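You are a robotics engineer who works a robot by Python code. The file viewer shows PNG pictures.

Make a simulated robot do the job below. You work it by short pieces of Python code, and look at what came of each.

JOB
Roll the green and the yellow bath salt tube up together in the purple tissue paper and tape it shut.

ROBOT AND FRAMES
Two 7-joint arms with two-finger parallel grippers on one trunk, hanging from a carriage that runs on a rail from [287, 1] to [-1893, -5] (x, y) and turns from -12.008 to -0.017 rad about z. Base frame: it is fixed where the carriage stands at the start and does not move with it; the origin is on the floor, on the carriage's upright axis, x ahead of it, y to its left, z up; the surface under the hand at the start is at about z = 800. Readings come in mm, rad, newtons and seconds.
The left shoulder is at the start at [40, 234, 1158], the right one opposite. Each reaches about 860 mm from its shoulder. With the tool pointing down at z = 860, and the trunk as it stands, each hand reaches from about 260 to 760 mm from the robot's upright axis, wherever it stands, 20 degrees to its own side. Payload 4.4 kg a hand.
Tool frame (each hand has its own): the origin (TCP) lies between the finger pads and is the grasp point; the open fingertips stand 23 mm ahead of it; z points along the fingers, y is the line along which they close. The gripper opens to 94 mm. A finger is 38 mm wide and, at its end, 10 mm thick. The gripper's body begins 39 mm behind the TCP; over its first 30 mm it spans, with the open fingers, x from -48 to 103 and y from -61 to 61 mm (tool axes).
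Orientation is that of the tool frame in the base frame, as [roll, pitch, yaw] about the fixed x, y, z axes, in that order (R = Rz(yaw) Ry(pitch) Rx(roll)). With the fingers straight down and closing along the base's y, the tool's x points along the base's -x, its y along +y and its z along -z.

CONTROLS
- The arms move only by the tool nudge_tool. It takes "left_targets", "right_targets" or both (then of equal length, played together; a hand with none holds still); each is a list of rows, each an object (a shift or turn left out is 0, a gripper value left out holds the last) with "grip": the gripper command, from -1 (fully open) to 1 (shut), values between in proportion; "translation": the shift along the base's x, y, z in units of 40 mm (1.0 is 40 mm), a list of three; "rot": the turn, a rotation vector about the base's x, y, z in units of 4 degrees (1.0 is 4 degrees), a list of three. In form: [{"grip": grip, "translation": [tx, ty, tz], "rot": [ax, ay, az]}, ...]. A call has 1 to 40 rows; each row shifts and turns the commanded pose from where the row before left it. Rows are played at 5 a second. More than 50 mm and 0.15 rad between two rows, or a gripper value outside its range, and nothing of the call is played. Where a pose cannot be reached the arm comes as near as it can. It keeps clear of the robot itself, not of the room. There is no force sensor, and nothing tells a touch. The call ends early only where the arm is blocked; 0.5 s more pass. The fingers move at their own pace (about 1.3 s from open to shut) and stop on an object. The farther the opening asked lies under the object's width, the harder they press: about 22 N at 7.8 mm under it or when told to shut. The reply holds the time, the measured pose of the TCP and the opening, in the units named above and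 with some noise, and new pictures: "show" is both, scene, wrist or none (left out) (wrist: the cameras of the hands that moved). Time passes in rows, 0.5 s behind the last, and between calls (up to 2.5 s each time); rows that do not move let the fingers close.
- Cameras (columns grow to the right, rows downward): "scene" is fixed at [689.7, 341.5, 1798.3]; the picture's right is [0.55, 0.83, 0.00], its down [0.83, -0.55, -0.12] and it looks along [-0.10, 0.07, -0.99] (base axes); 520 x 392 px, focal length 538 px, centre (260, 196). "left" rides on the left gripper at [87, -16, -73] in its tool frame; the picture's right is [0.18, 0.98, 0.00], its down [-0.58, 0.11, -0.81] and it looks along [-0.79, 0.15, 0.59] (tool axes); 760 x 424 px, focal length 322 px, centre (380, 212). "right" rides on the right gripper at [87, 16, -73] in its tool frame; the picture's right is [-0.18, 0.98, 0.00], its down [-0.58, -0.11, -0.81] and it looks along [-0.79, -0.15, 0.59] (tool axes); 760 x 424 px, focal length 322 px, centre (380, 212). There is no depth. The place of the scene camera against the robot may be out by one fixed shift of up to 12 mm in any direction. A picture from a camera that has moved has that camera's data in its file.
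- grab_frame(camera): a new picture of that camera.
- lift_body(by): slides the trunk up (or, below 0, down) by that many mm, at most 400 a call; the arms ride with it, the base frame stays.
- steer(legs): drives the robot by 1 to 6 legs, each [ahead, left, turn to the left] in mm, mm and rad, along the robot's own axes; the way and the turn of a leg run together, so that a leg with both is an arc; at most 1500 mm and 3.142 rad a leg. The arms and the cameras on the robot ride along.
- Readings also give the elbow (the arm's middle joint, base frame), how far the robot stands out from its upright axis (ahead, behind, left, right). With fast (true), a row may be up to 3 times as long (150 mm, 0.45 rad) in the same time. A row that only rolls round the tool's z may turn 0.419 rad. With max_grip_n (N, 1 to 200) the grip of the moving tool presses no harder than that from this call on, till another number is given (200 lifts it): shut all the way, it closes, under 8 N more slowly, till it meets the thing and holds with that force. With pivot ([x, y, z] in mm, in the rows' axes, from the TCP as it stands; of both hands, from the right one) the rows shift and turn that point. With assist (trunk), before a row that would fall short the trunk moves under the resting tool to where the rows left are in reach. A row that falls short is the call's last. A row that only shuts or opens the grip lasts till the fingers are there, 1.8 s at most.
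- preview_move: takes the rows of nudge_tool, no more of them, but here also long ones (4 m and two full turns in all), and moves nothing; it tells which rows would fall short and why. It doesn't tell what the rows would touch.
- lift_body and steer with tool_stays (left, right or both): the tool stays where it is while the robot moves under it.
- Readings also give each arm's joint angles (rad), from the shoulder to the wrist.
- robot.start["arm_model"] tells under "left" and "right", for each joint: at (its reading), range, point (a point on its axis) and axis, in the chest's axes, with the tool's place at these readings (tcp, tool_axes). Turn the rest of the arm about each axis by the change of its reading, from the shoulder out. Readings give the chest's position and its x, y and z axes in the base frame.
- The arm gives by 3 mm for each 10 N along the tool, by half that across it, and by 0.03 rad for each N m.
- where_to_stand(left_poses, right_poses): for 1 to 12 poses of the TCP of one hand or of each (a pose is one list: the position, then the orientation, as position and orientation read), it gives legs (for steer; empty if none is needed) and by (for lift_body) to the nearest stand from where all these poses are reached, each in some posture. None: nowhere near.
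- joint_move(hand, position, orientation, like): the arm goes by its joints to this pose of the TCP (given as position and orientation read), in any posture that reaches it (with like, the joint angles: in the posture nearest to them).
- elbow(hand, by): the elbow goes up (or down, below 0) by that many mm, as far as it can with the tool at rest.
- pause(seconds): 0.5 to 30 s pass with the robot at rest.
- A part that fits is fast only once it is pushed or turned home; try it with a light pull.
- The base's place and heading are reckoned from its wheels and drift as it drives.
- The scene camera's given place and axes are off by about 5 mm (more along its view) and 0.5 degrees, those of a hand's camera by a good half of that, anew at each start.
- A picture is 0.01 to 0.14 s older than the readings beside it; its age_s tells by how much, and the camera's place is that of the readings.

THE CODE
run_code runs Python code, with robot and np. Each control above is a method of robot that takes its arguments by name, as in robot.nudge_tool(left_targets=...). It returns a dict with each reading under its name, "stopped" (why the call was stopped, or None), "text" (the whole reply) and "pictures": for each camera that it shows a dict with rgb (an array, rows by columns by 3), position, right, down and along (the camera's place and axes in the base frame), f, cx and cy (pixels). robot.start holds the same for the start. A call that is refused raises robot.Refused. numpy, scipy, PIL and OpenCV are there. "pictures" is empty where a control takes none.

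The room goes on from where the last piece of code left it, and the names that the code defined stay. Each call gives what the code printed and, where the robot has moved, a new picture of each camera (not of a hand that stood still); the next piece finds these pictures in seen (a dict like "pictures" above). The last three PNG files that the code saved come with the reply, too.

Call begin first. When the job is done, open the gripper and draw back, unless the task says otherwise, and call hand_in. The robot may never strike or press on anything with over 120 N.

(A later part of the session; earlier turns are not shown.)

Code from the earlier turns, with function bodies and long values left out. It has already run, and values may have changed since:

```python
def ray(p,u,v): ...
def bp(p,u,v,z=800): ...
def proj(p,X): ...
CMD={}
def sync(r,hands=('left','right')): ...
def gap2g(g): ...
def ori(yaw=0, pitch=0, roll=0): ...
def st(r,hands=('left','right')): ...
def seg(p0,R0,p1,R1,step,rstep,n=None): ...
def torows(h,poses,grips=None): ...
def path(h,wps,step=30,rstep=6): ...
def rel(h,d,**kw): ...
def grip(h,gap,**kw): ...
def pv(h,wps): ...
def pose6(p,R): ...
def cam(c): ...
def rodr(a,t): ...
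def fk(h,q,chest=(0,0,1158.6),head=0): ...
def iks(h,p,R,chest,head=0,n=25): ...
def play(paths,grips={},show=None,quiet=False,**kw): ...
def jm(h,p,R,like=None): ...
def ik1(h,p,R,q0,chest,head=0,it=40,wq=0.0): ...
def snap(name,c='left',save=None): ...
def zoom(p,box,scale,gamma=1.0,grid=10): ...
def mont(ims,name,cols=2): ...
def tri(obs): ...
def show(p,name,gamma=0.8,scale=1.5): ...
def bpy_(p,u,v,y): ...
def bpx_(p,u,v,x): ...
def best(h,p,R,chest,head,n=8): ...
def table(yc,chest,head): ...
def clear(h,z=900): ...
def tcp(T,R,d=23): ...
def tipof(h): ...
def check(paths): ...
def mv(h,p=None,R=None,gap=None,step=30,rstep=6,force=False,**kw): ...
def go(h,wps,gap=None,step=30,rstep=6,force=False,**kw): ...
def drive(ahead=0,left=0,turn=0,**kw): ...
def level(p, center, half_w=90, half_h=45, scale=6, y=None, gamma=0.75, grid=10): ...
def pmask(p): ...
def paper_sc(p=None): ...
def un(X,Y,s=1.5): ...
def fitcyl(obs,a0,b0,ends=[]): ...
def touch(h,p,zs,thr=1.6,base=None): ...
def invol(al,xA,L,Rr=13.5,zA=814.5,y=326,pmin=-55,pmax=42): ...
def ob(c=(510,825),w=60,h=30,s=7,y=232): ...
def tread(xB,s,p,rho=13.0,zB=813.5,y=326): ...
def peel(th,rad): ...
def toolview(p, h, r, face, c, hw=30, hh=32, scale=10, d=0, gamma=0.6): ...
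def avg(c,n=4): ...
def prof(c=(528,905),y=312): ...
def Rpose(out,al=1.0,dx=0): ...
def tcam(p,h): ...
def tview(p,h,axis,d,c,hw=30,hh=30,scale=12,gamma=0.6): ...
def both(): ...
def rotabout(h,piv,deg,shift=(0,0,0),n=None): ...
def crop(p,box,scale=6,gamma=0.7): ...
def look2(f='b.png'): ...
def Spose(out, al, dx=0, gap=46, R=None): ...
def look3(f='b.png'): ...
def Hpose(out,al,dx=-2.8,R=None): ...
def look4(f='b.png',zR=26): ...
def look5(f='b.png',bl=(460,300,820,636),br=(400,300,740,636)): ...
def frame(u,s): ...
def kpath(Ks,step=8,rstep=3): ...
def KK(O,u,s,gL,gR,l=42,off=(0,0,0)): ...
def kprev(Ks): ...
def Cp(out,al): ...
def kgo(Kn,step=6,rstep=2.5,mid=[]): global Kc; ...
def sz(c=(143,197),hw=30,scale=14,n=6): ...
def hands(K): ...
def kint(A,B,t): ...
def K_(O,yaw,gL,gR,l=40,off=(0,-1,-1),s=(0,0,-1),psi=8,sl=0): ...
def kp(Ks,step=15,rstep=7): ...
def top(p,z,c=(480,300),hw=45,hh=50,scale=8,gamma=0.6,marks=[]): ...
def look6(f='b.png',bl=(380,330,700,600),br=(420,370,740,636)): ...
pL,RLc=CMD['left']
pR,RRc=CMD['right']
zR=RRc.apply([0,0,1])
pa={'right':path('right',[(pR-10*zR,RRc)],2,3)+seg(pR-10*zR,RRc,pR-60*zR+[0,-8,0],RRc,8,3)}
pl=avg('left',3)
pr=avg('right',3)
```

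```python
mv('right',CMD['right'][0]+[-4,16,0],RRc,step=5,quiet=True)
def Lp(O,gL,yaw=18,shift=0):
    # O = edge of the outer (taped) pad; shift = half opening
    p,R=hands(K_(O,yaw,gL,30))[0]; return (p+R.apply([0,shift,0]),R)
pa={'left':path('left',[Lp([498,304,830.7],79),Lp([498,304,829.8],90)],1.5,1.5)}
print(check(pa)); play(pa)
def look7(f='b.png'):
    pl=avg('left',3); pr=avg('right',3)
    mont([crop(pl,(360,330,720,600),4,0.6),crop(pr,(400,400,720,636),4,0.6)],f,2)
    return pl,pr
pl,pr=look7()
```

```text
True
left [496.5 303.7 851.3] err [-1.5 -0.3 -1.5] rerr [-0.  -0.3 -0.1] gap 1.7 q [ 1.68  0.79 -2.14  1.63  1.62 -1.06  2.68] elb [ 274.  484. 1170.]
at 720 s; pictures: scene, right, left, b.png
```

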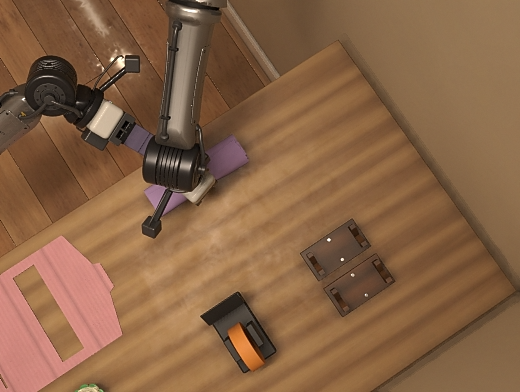

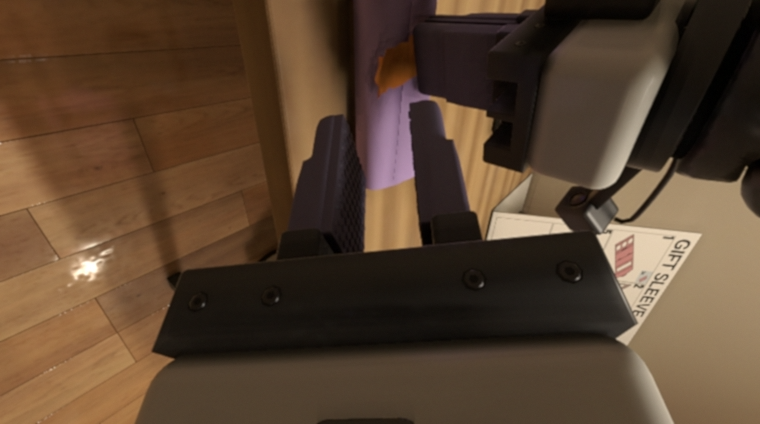

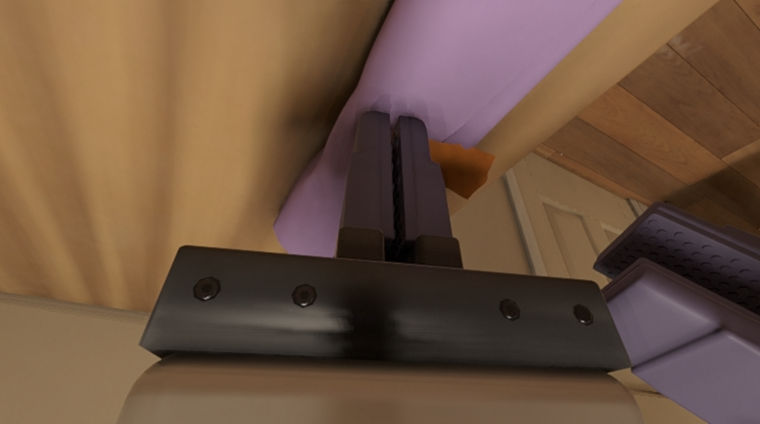

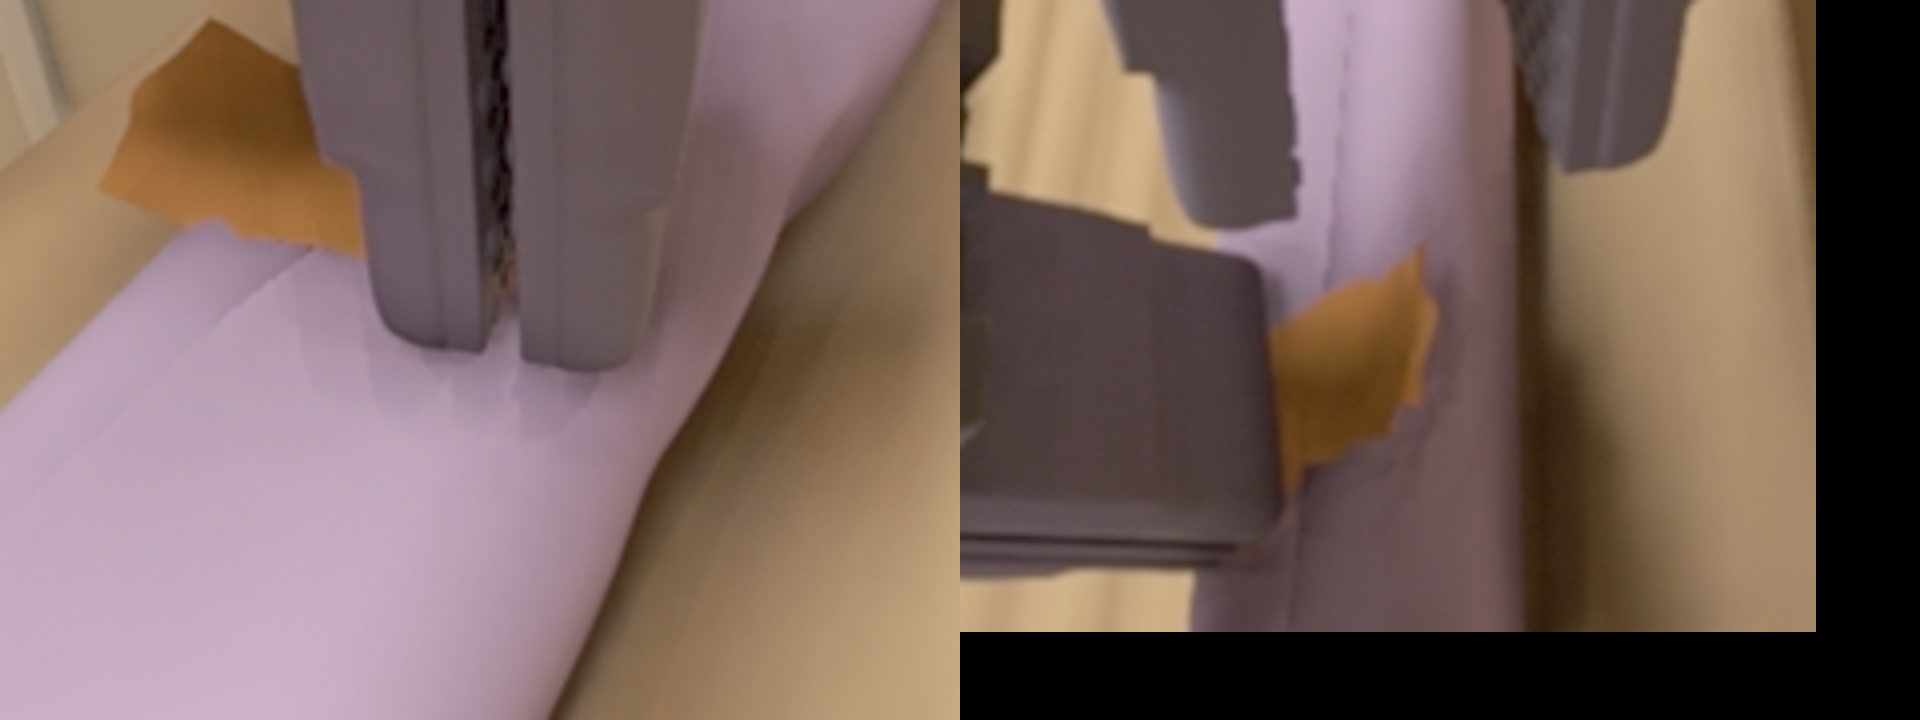

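```python
mv('right',CMD['right'][0]+[-24,-10,-8],RRc,step=6,quiet=True)
mv('left',*Lp([498,304,826.5],90),step=1)
r=robot.pause(seconds=1.0); st(r,['left'])
pl,pr=look7()
```

```text
left [496.5 301.4 851.5] err [-1.5 -2.6  2. ] rerr [ 0.1 -0.3 -0. ] gap 1.7 q [ 1.68  0.79 -2.14  1.63  1.62 -1.07  2.68] elb [ 274.  485. 1170.]
left [496.5 301.3 851.4] err [-1.5 -2.7  1.9] rerr [ 0.1 -0.3 -0. ] gap 1.7 q [ 1.68  0.79 -2.14  1.63  1.62 -1.07  2.68] elb [ 274.  485. 1170.]
at 723 s; pictures: scene, right, b.png
```

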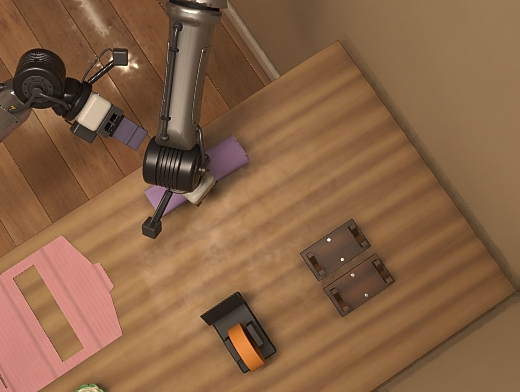

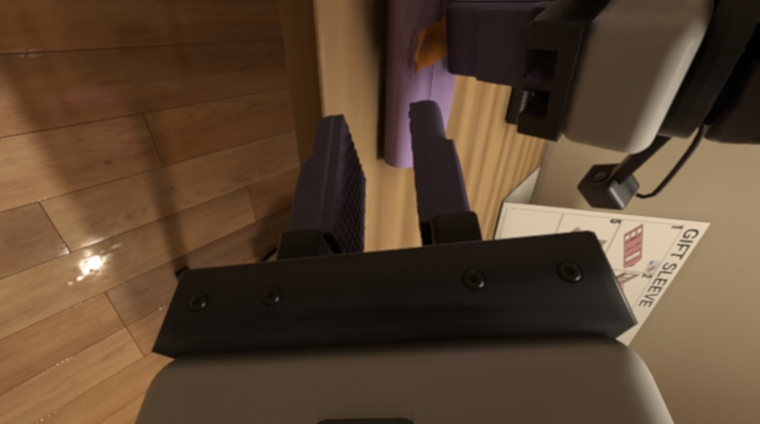

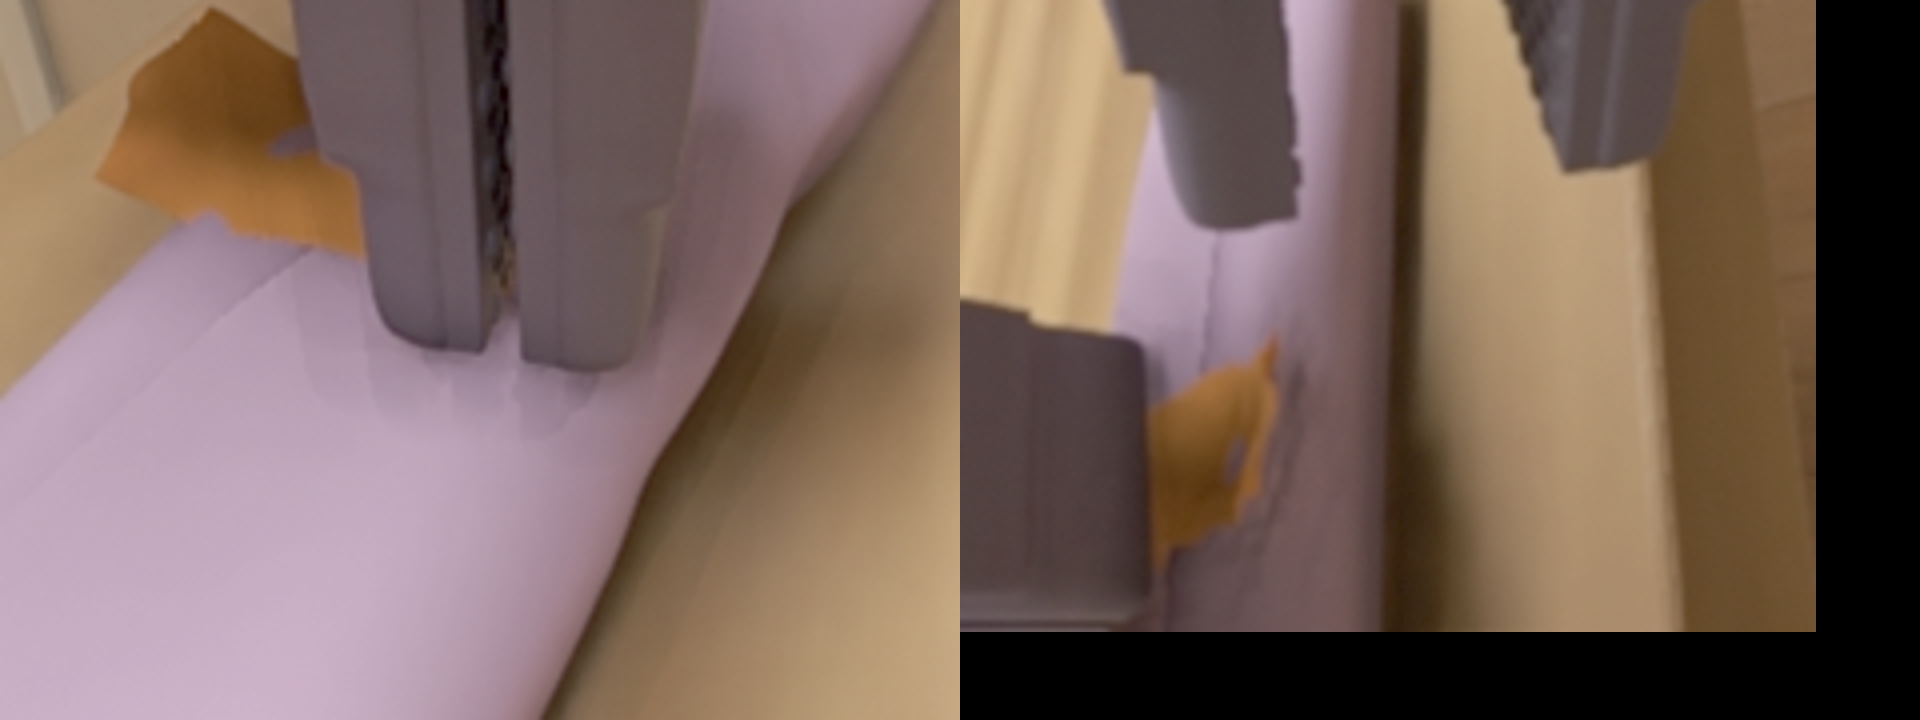

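```python
O=[497,303,831.0]
mv('left',*Lp(O,87),step=1.5,rstep=1.5)
for g in (6.5,11.5,16.5,21):
    mv('left',*Lp(O,87,shift=(g-1.7)/2),step=1.5,quiet=True)
    grip('left',g,max_grip_n=30)
pl,pr=look7()
```

```text
left [496.7 301.9 854.8] err [-1.4 -1.5  0.8] rerr [ 0.1 -0.3  0.1] gap 1.7 q [ 1.67  0.79 -2.13  1.6   1.68 -1.1   2.64] elb [ 274.  484. 1167.]
left [494.  300.7 854.9] err [-1.9 -1.9  0.8] rerr [-0.  -0.3  0.2] gap 1.6 q [ 1.67  0.79 -2.13  1.61  1.68 -1.1   2.65] elb [ 275.  485. 1169.]
left [492.5 300.5 856. ] err [-1.  -1.4  1.8] rerr [-0.  -0.3  0.2] gap 11.4 q [ 1.67  0.79 -2.13  1.62  1.67 -1.1   2.65] elb [ 273.  483. 1165.]
left [490.3 298.5 854.3] err [-0.8 -2.6 -0.1] rerr [ 0.1 -0.3  0.2] gap 16.4 q [ 1.67  0.8  -2.13  1.63  1.66 -1.1   2.66] elb [ 272.  486. 1168.]
left [486.7 298.8 855.2] err [-2.3 -1.6  0.7] rerr [ 0.2 -0.3  0.2] gap 21.6 q [ 1.67  0.8  -2.13  1.64  1.66 -1.1   2.67] elb [ 272.  488. 1168.]
at 731 s; pictures: scene, left, b.png
```

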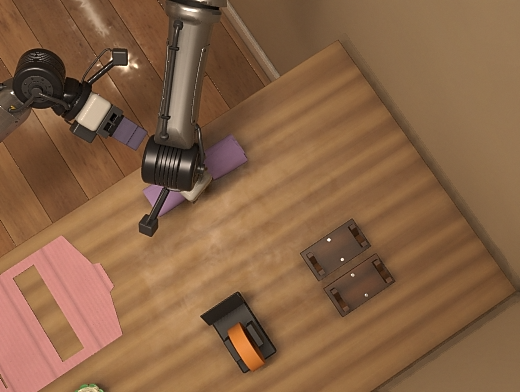

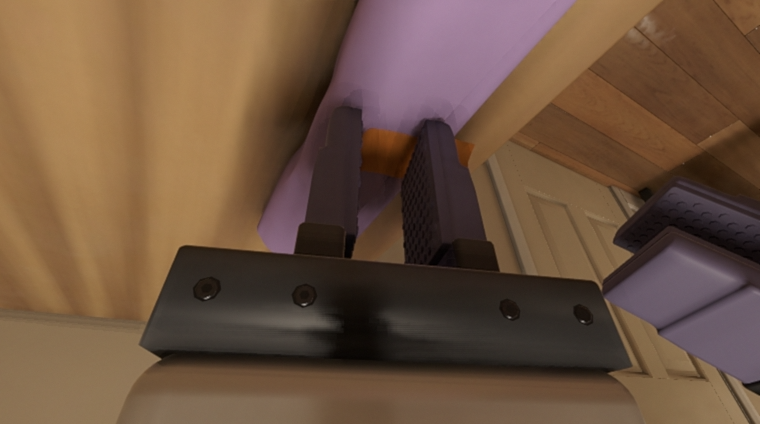

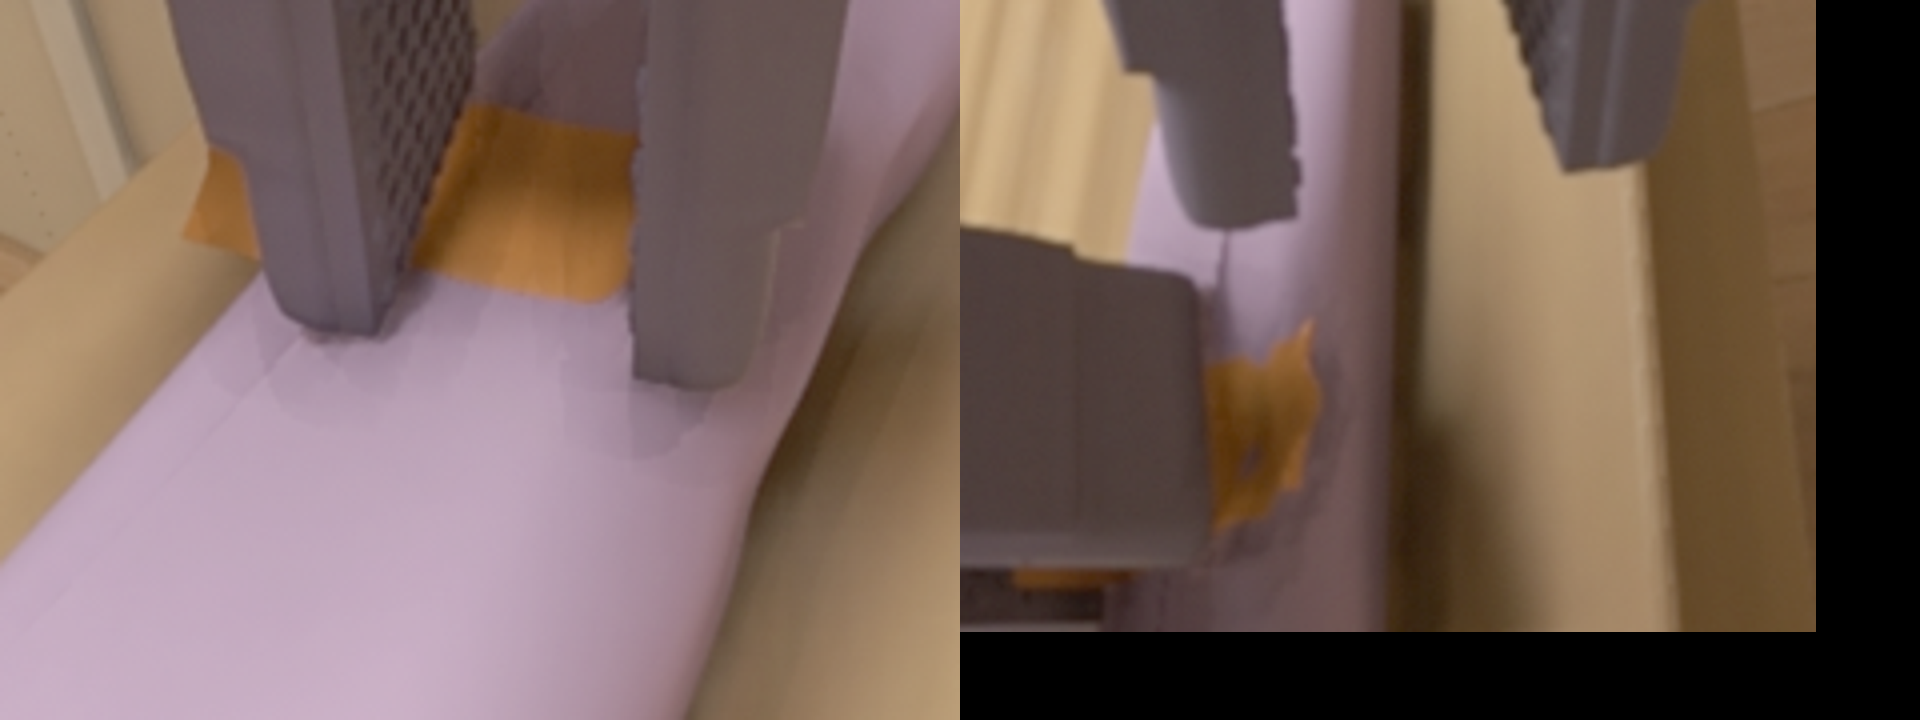

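```python
mv('left',*Lp([497,303,826.0],92,shift=9.8),step=1.2,rstep=1.5)
r=robot.pause(seconds=1.0)
look7('a.png')
mv('left',*Lp([497,303,831.0],88,shift=9.8),step=1.5,rstep=1.5,quiet=True)
mv('left',*Lp([497,303,831.0],88,shift=13),step=1.5,quiet=True)
grip('left',27.5,max_grip_n=30)
mv('left',*Lp([497,303,826.5],94,shift=13),step=1.2,rstep=1.5)
r=robot.pause(seconds=1.0)
pl,pr=look7()
```

```text
left [485.8 296.7 851.8] err [-1.1 -3.   3.2] rerr [ 0.3 -0.2  0.2] gap 20.6 q [ 1.68  0.81 -2.15  1.7   1.54 -1.05  2.76] elb [ 269.  490. 1172.]
left [484.  297.2 853.8] err [-1.4 -2.  -0.6] rerr [ 0.  -0.1  0.1] gap 27.5 q [ 1.67  0.81 -2.13  1.66  1.63 -1.1   2.69] elb [ 266.  486. 1168.]
left [482.  297.1 850.2] err [-1.1 -1.4  1.7] rerr [-0.4 -0.2  0.1] gap 27.4 q [ 1.66  0.83 -2.13  1.73  1.48 -1.04  2.8 ] elb [ 264.  493. 1168.]
at 739 s; pictures: scene, left, a.png, b.png
```

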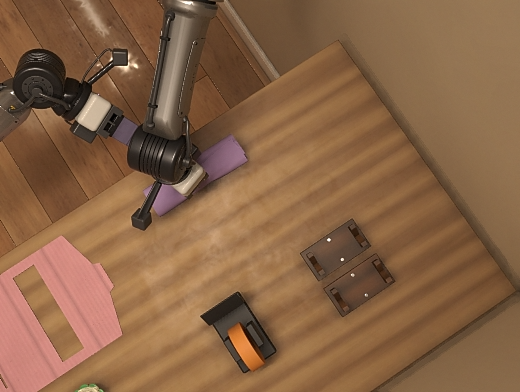

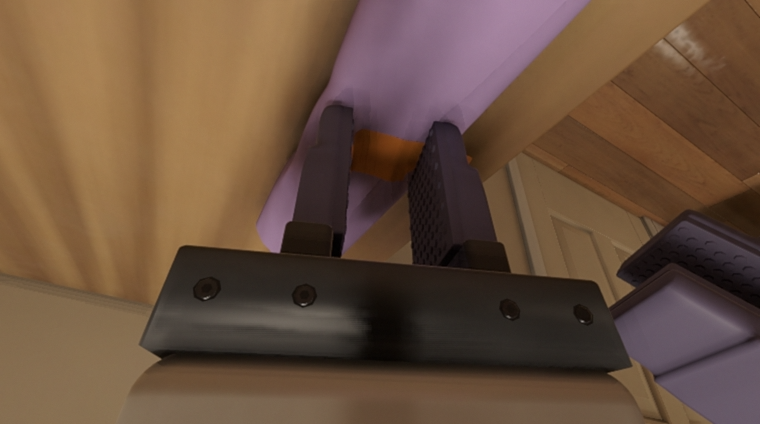

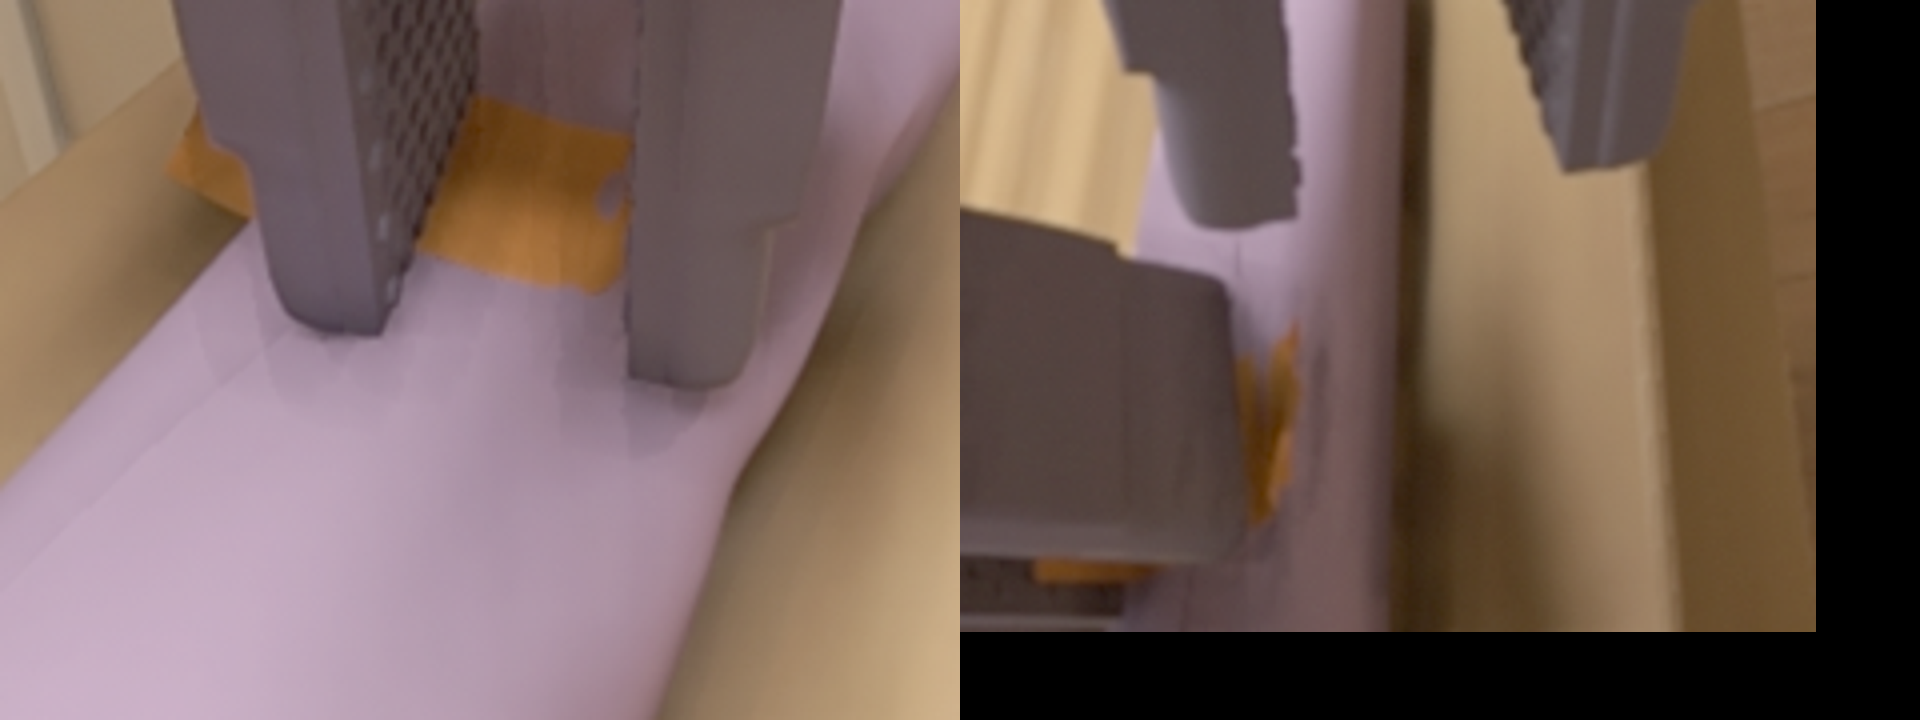

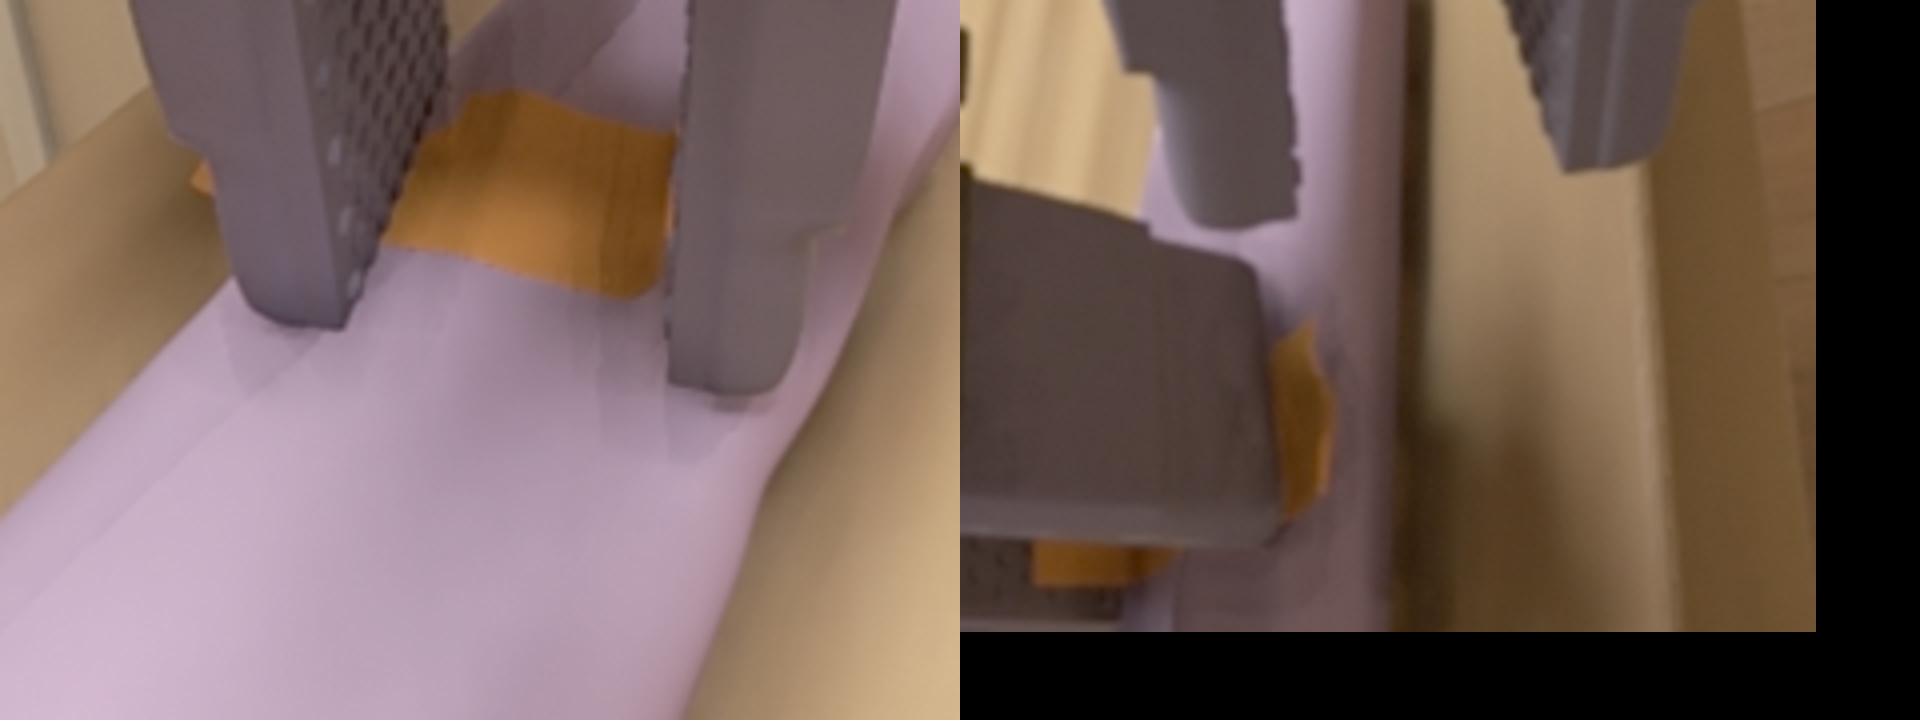

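```python
p,R=CMD['left']; Oin=p+R.apply([0,13.7,23]); print(Oin)
def Lq(Oin,gL,g,yaw=18):
    p,R=hands(K_(Oin,yaw,gL,30))[0]; return (p-R.apply([0,g/2,0]),R)
Oin=Oin+[0,0,1.5]
pa={'left':path('left',[Lq(Oin,90,27.4)],1.2,1.5)}; play(pa,quiet=True)
for g,gl in ((31.5,89),(35.5,88)):
    p,R=Lq(Oin,gl,g)
    # the gripper starts late, so give its order one row ahead of the arm
    play({'left':[tuple(CMD['left']),(p,R)]},{'left':gap2g(g)})
pl,pr=look7()
```

```text
[471.6686476  294.76934467 824.63750215]
left [486.3 297.6 852.3] err [-0.7 -2.2  3.4] rerr [-0.2 -0.4  0.2] gap 31.4 q [ 1.64  0.81 -2.1   1.66  1.59 -1.09  2.71] elb [ 268.  487. 1167.]
left [489.  296.8 851.7] err [-0.3 -3.7  3.2] rerr [-0.2 -0.2  0.3] gap 35.2 q [ 1.64  0.8  -2.1   1.64  1.62 -1.1   2.68] elb [ 270.  488. 1165.]
at 743 s; pictures: scene, left, b.png
```

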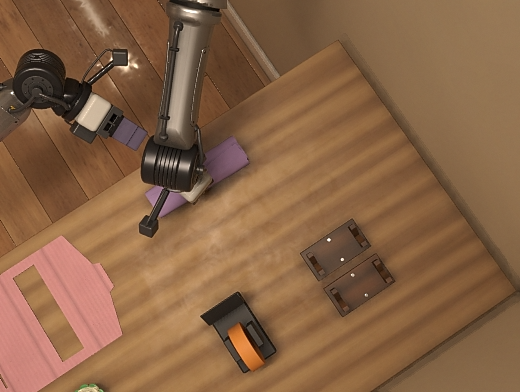

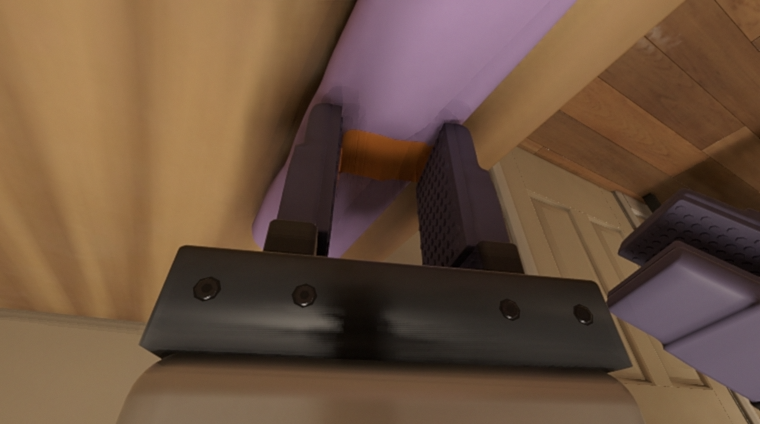

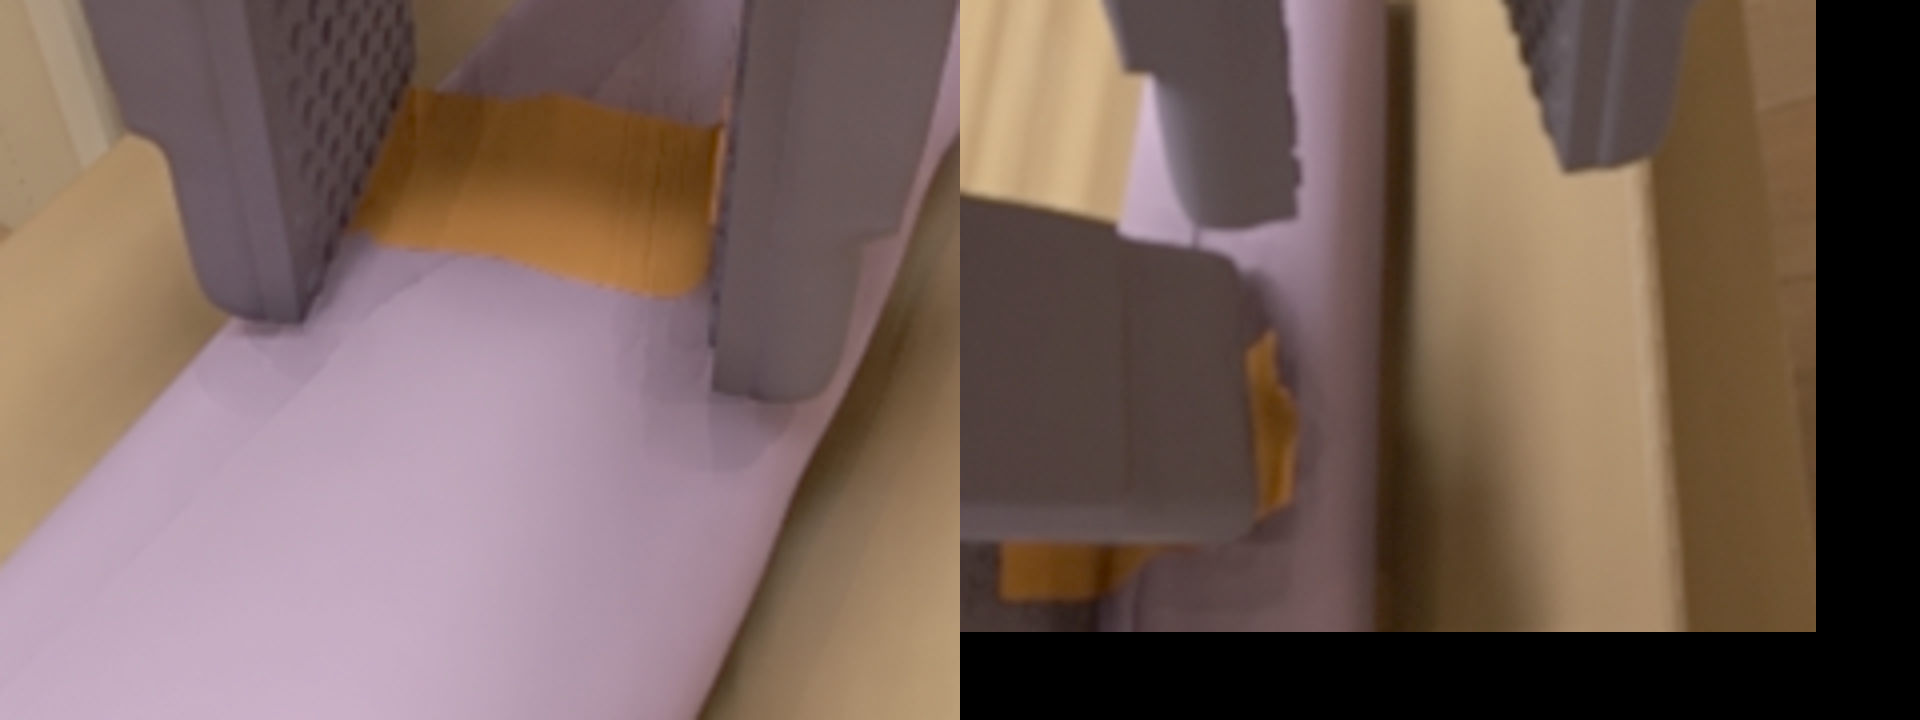

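```python
p,R=CMD['left']; Oo=p+R.apply([0,-35.3/2,23]); print(Oo)
O=[Oo[0]-1.0,Oo[1]-0.3,831.0]
mv('left',*Lp(O,87,shift=35.3/2-0.85),step=1.5,rstep=1.5)
for g in (31,27,23):
    grip('left',g,max_grip_n=30)
    mv('left',*Lp(O,87,shift=(g-1.7)/2),step=1.5,quiet=True)
pl,pr=look7()
```

```text
[505.315539   305.70188241 824.90205997]
left [486.8 299.4 854.8] err [-2.7 -1.2 -0. ] rerr [-0.1 -0.3  0.2] gap 35.3 q [ 1.64  0.81 -2.09  1.63  1.64 -1.12  2.67] elb [ 271.  488. 1166.]
left [487.  299.2 855. ] err [-2.5 -1.4  0.2] rerr [ 0.  -0.4  0.2] gap 31.4 q [ 1.64  0.81 -2.09  1.63  1.64 -1.12  2.67] elb [ 269.  488. 1167.]
left [488.5 299.4 854. ] err [-3.  -1.9 -0.7] rerr [ 0.  -0.4  0.2] gap 26.3 q [ 1.64  0.8  -2.09  1.63  1.64 -1.12  2.66] elb [ 273.  489. 1165.]
left [490.1 300.4 854.8] err [-3.3 -1.5  0.2] rerr [ 0.  -0.4  0.2] gap 22.1 q [ 1.63  0.8  -2.09  1.62  1.64 -1.12  2.66] elb [ 269.  489. 1164.]
at 749 s; pictures: scene, left, b.png
```

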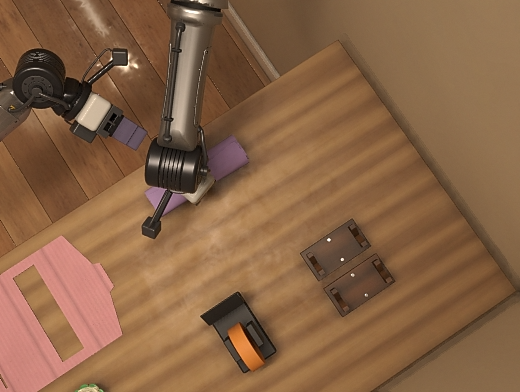

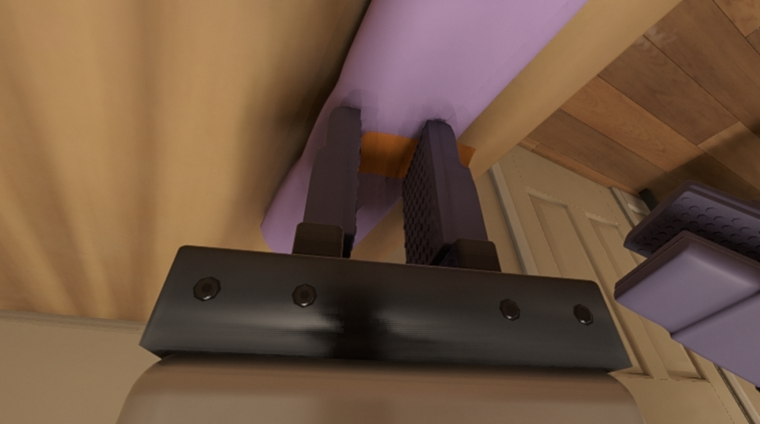

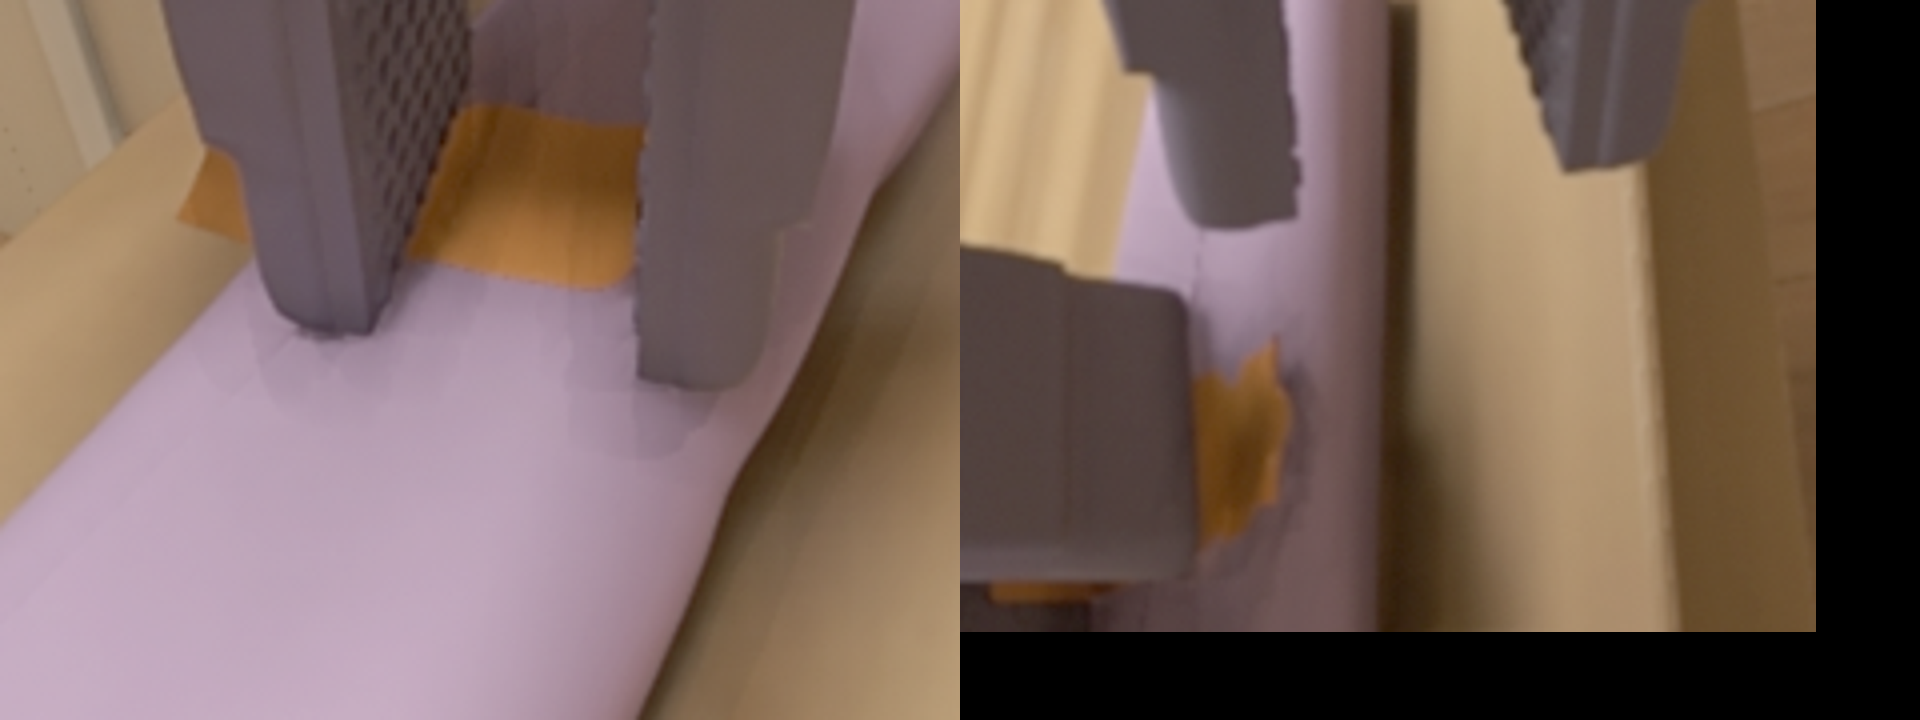

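```python
p,R=CMD['left']; Oin=p+R.apply([0,22.3/2,23]); print(Oin)
Oin=np.array([Oin[0]+0.5,Oin[1],825.5])
play({'left':path('left',[Lq(Oin,96,22.3)],1.2,1.5)})
for g,gl in ((26.5,95),(30.5,94.5)):
    p,R=Lq(Oin,gl,g)
    play({'left':[tuple(CMD['left']),(p,R)]},{'left':gap2g(g)})
pl,pr=look7()
```

```text
[483.61092085 298.67454416 832.14092385]
left [490.2 298.1 851.8] err [-2.2 -3.3  2.3] rerr [-0.1 -0.3  0.1] gap 22.1 q [ 1.65  0.83 -2.11  1.72  1.44 -1.04  2.82] elb [ 266.  494. 1166.]
left [490.9 299.6 852.5] err [-3.9 -2.5  2.9] rerr [-0.2 -0.1 -0. ] gap 26.6 q [ 1.64  0.82 -2.11  1.7   1.47 -1.05  2.79] elb [ 267.  493. 1164.]
left [493.6 299.8 852.9] err [-3.3 -3.   3.3] rerr [-0.  -0.5 -0. ] gap 30.3 q [ 1.64  0.82 -2.1   1.69  1.47 -1.05  2.78] elb [ 265.  491. 1165.]
at 754 s; pictures: scene, left, b.png
```

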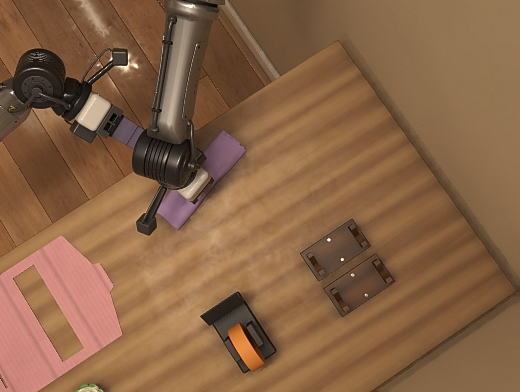

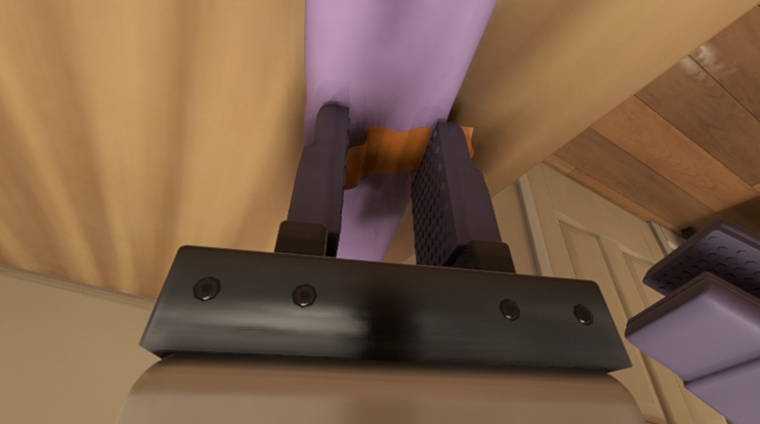

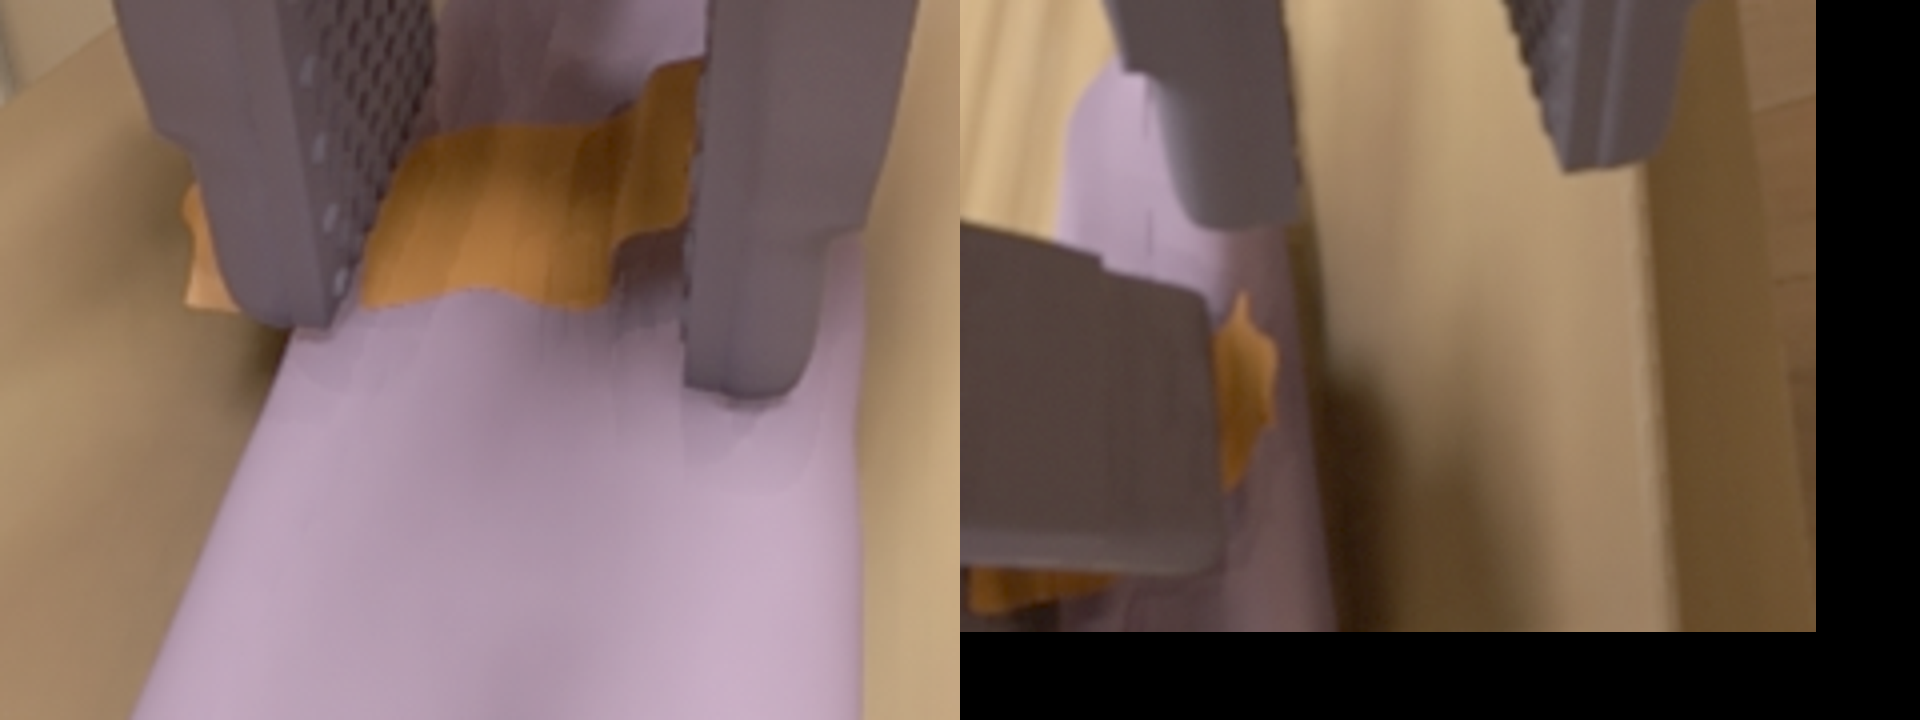

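```python
pl=avg('left',3); pr=avg('right',3); ps=avg('scene',4)
show(pl,'l.png',0.6); show(pr,'r.png',0.6)
zoom(ps,(130,110,270,250),6,0.8,0).save('s.png')
```

```text
at 754 s; pictures: l.png, r.png, s.png
```

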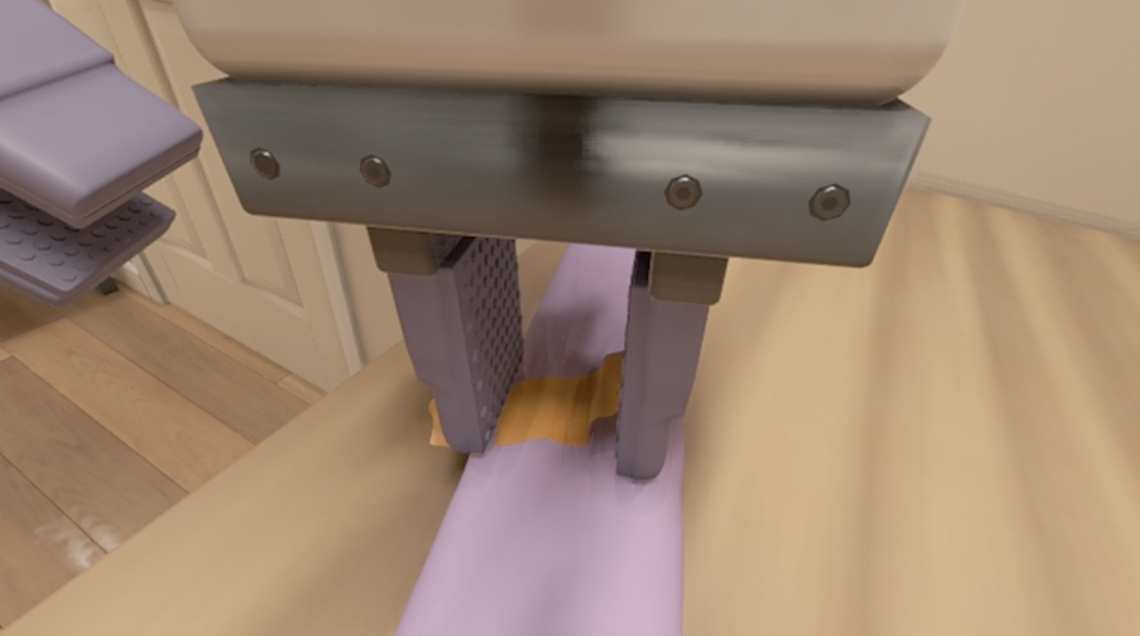

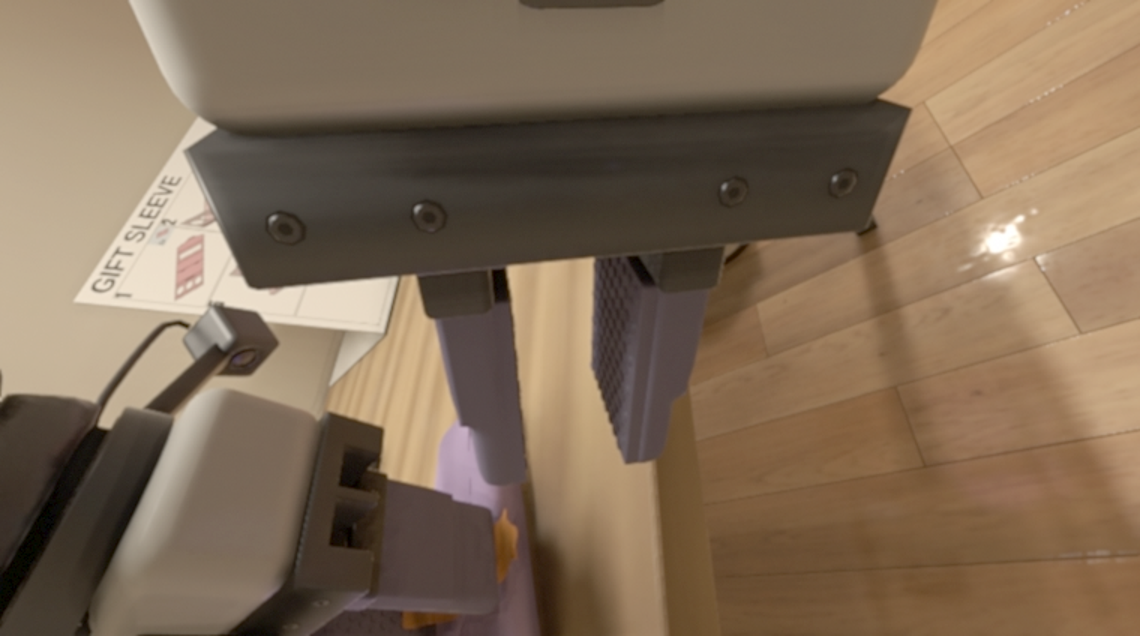

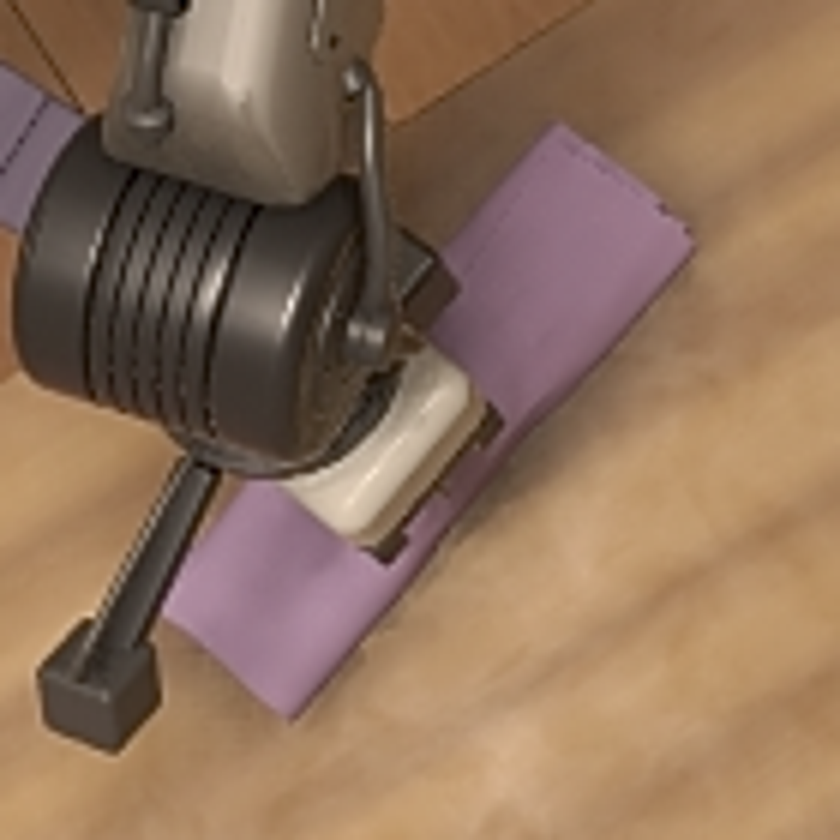

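```python
for g,gl in ((35.5,94.5),):
    p,R=Lq(Oin+[0,0,0.5],gl,g)
    play({'left':[tuple(CMD['left']),(p,R)]},{'left':gap2g(g)})
pl,pr=look7()
```

```text
left [495.9 300.8 853.4] err [-3.3 -2.8  3.1] rerr [-0.  -0.1  0.1] gap 35.2 q [ 1.64  0.82 -2.1   1.67  1.49 -1.06  2.76] elb [ 270.  492. 1164.]
at 755 s; pictures: scene, left, b.png
```

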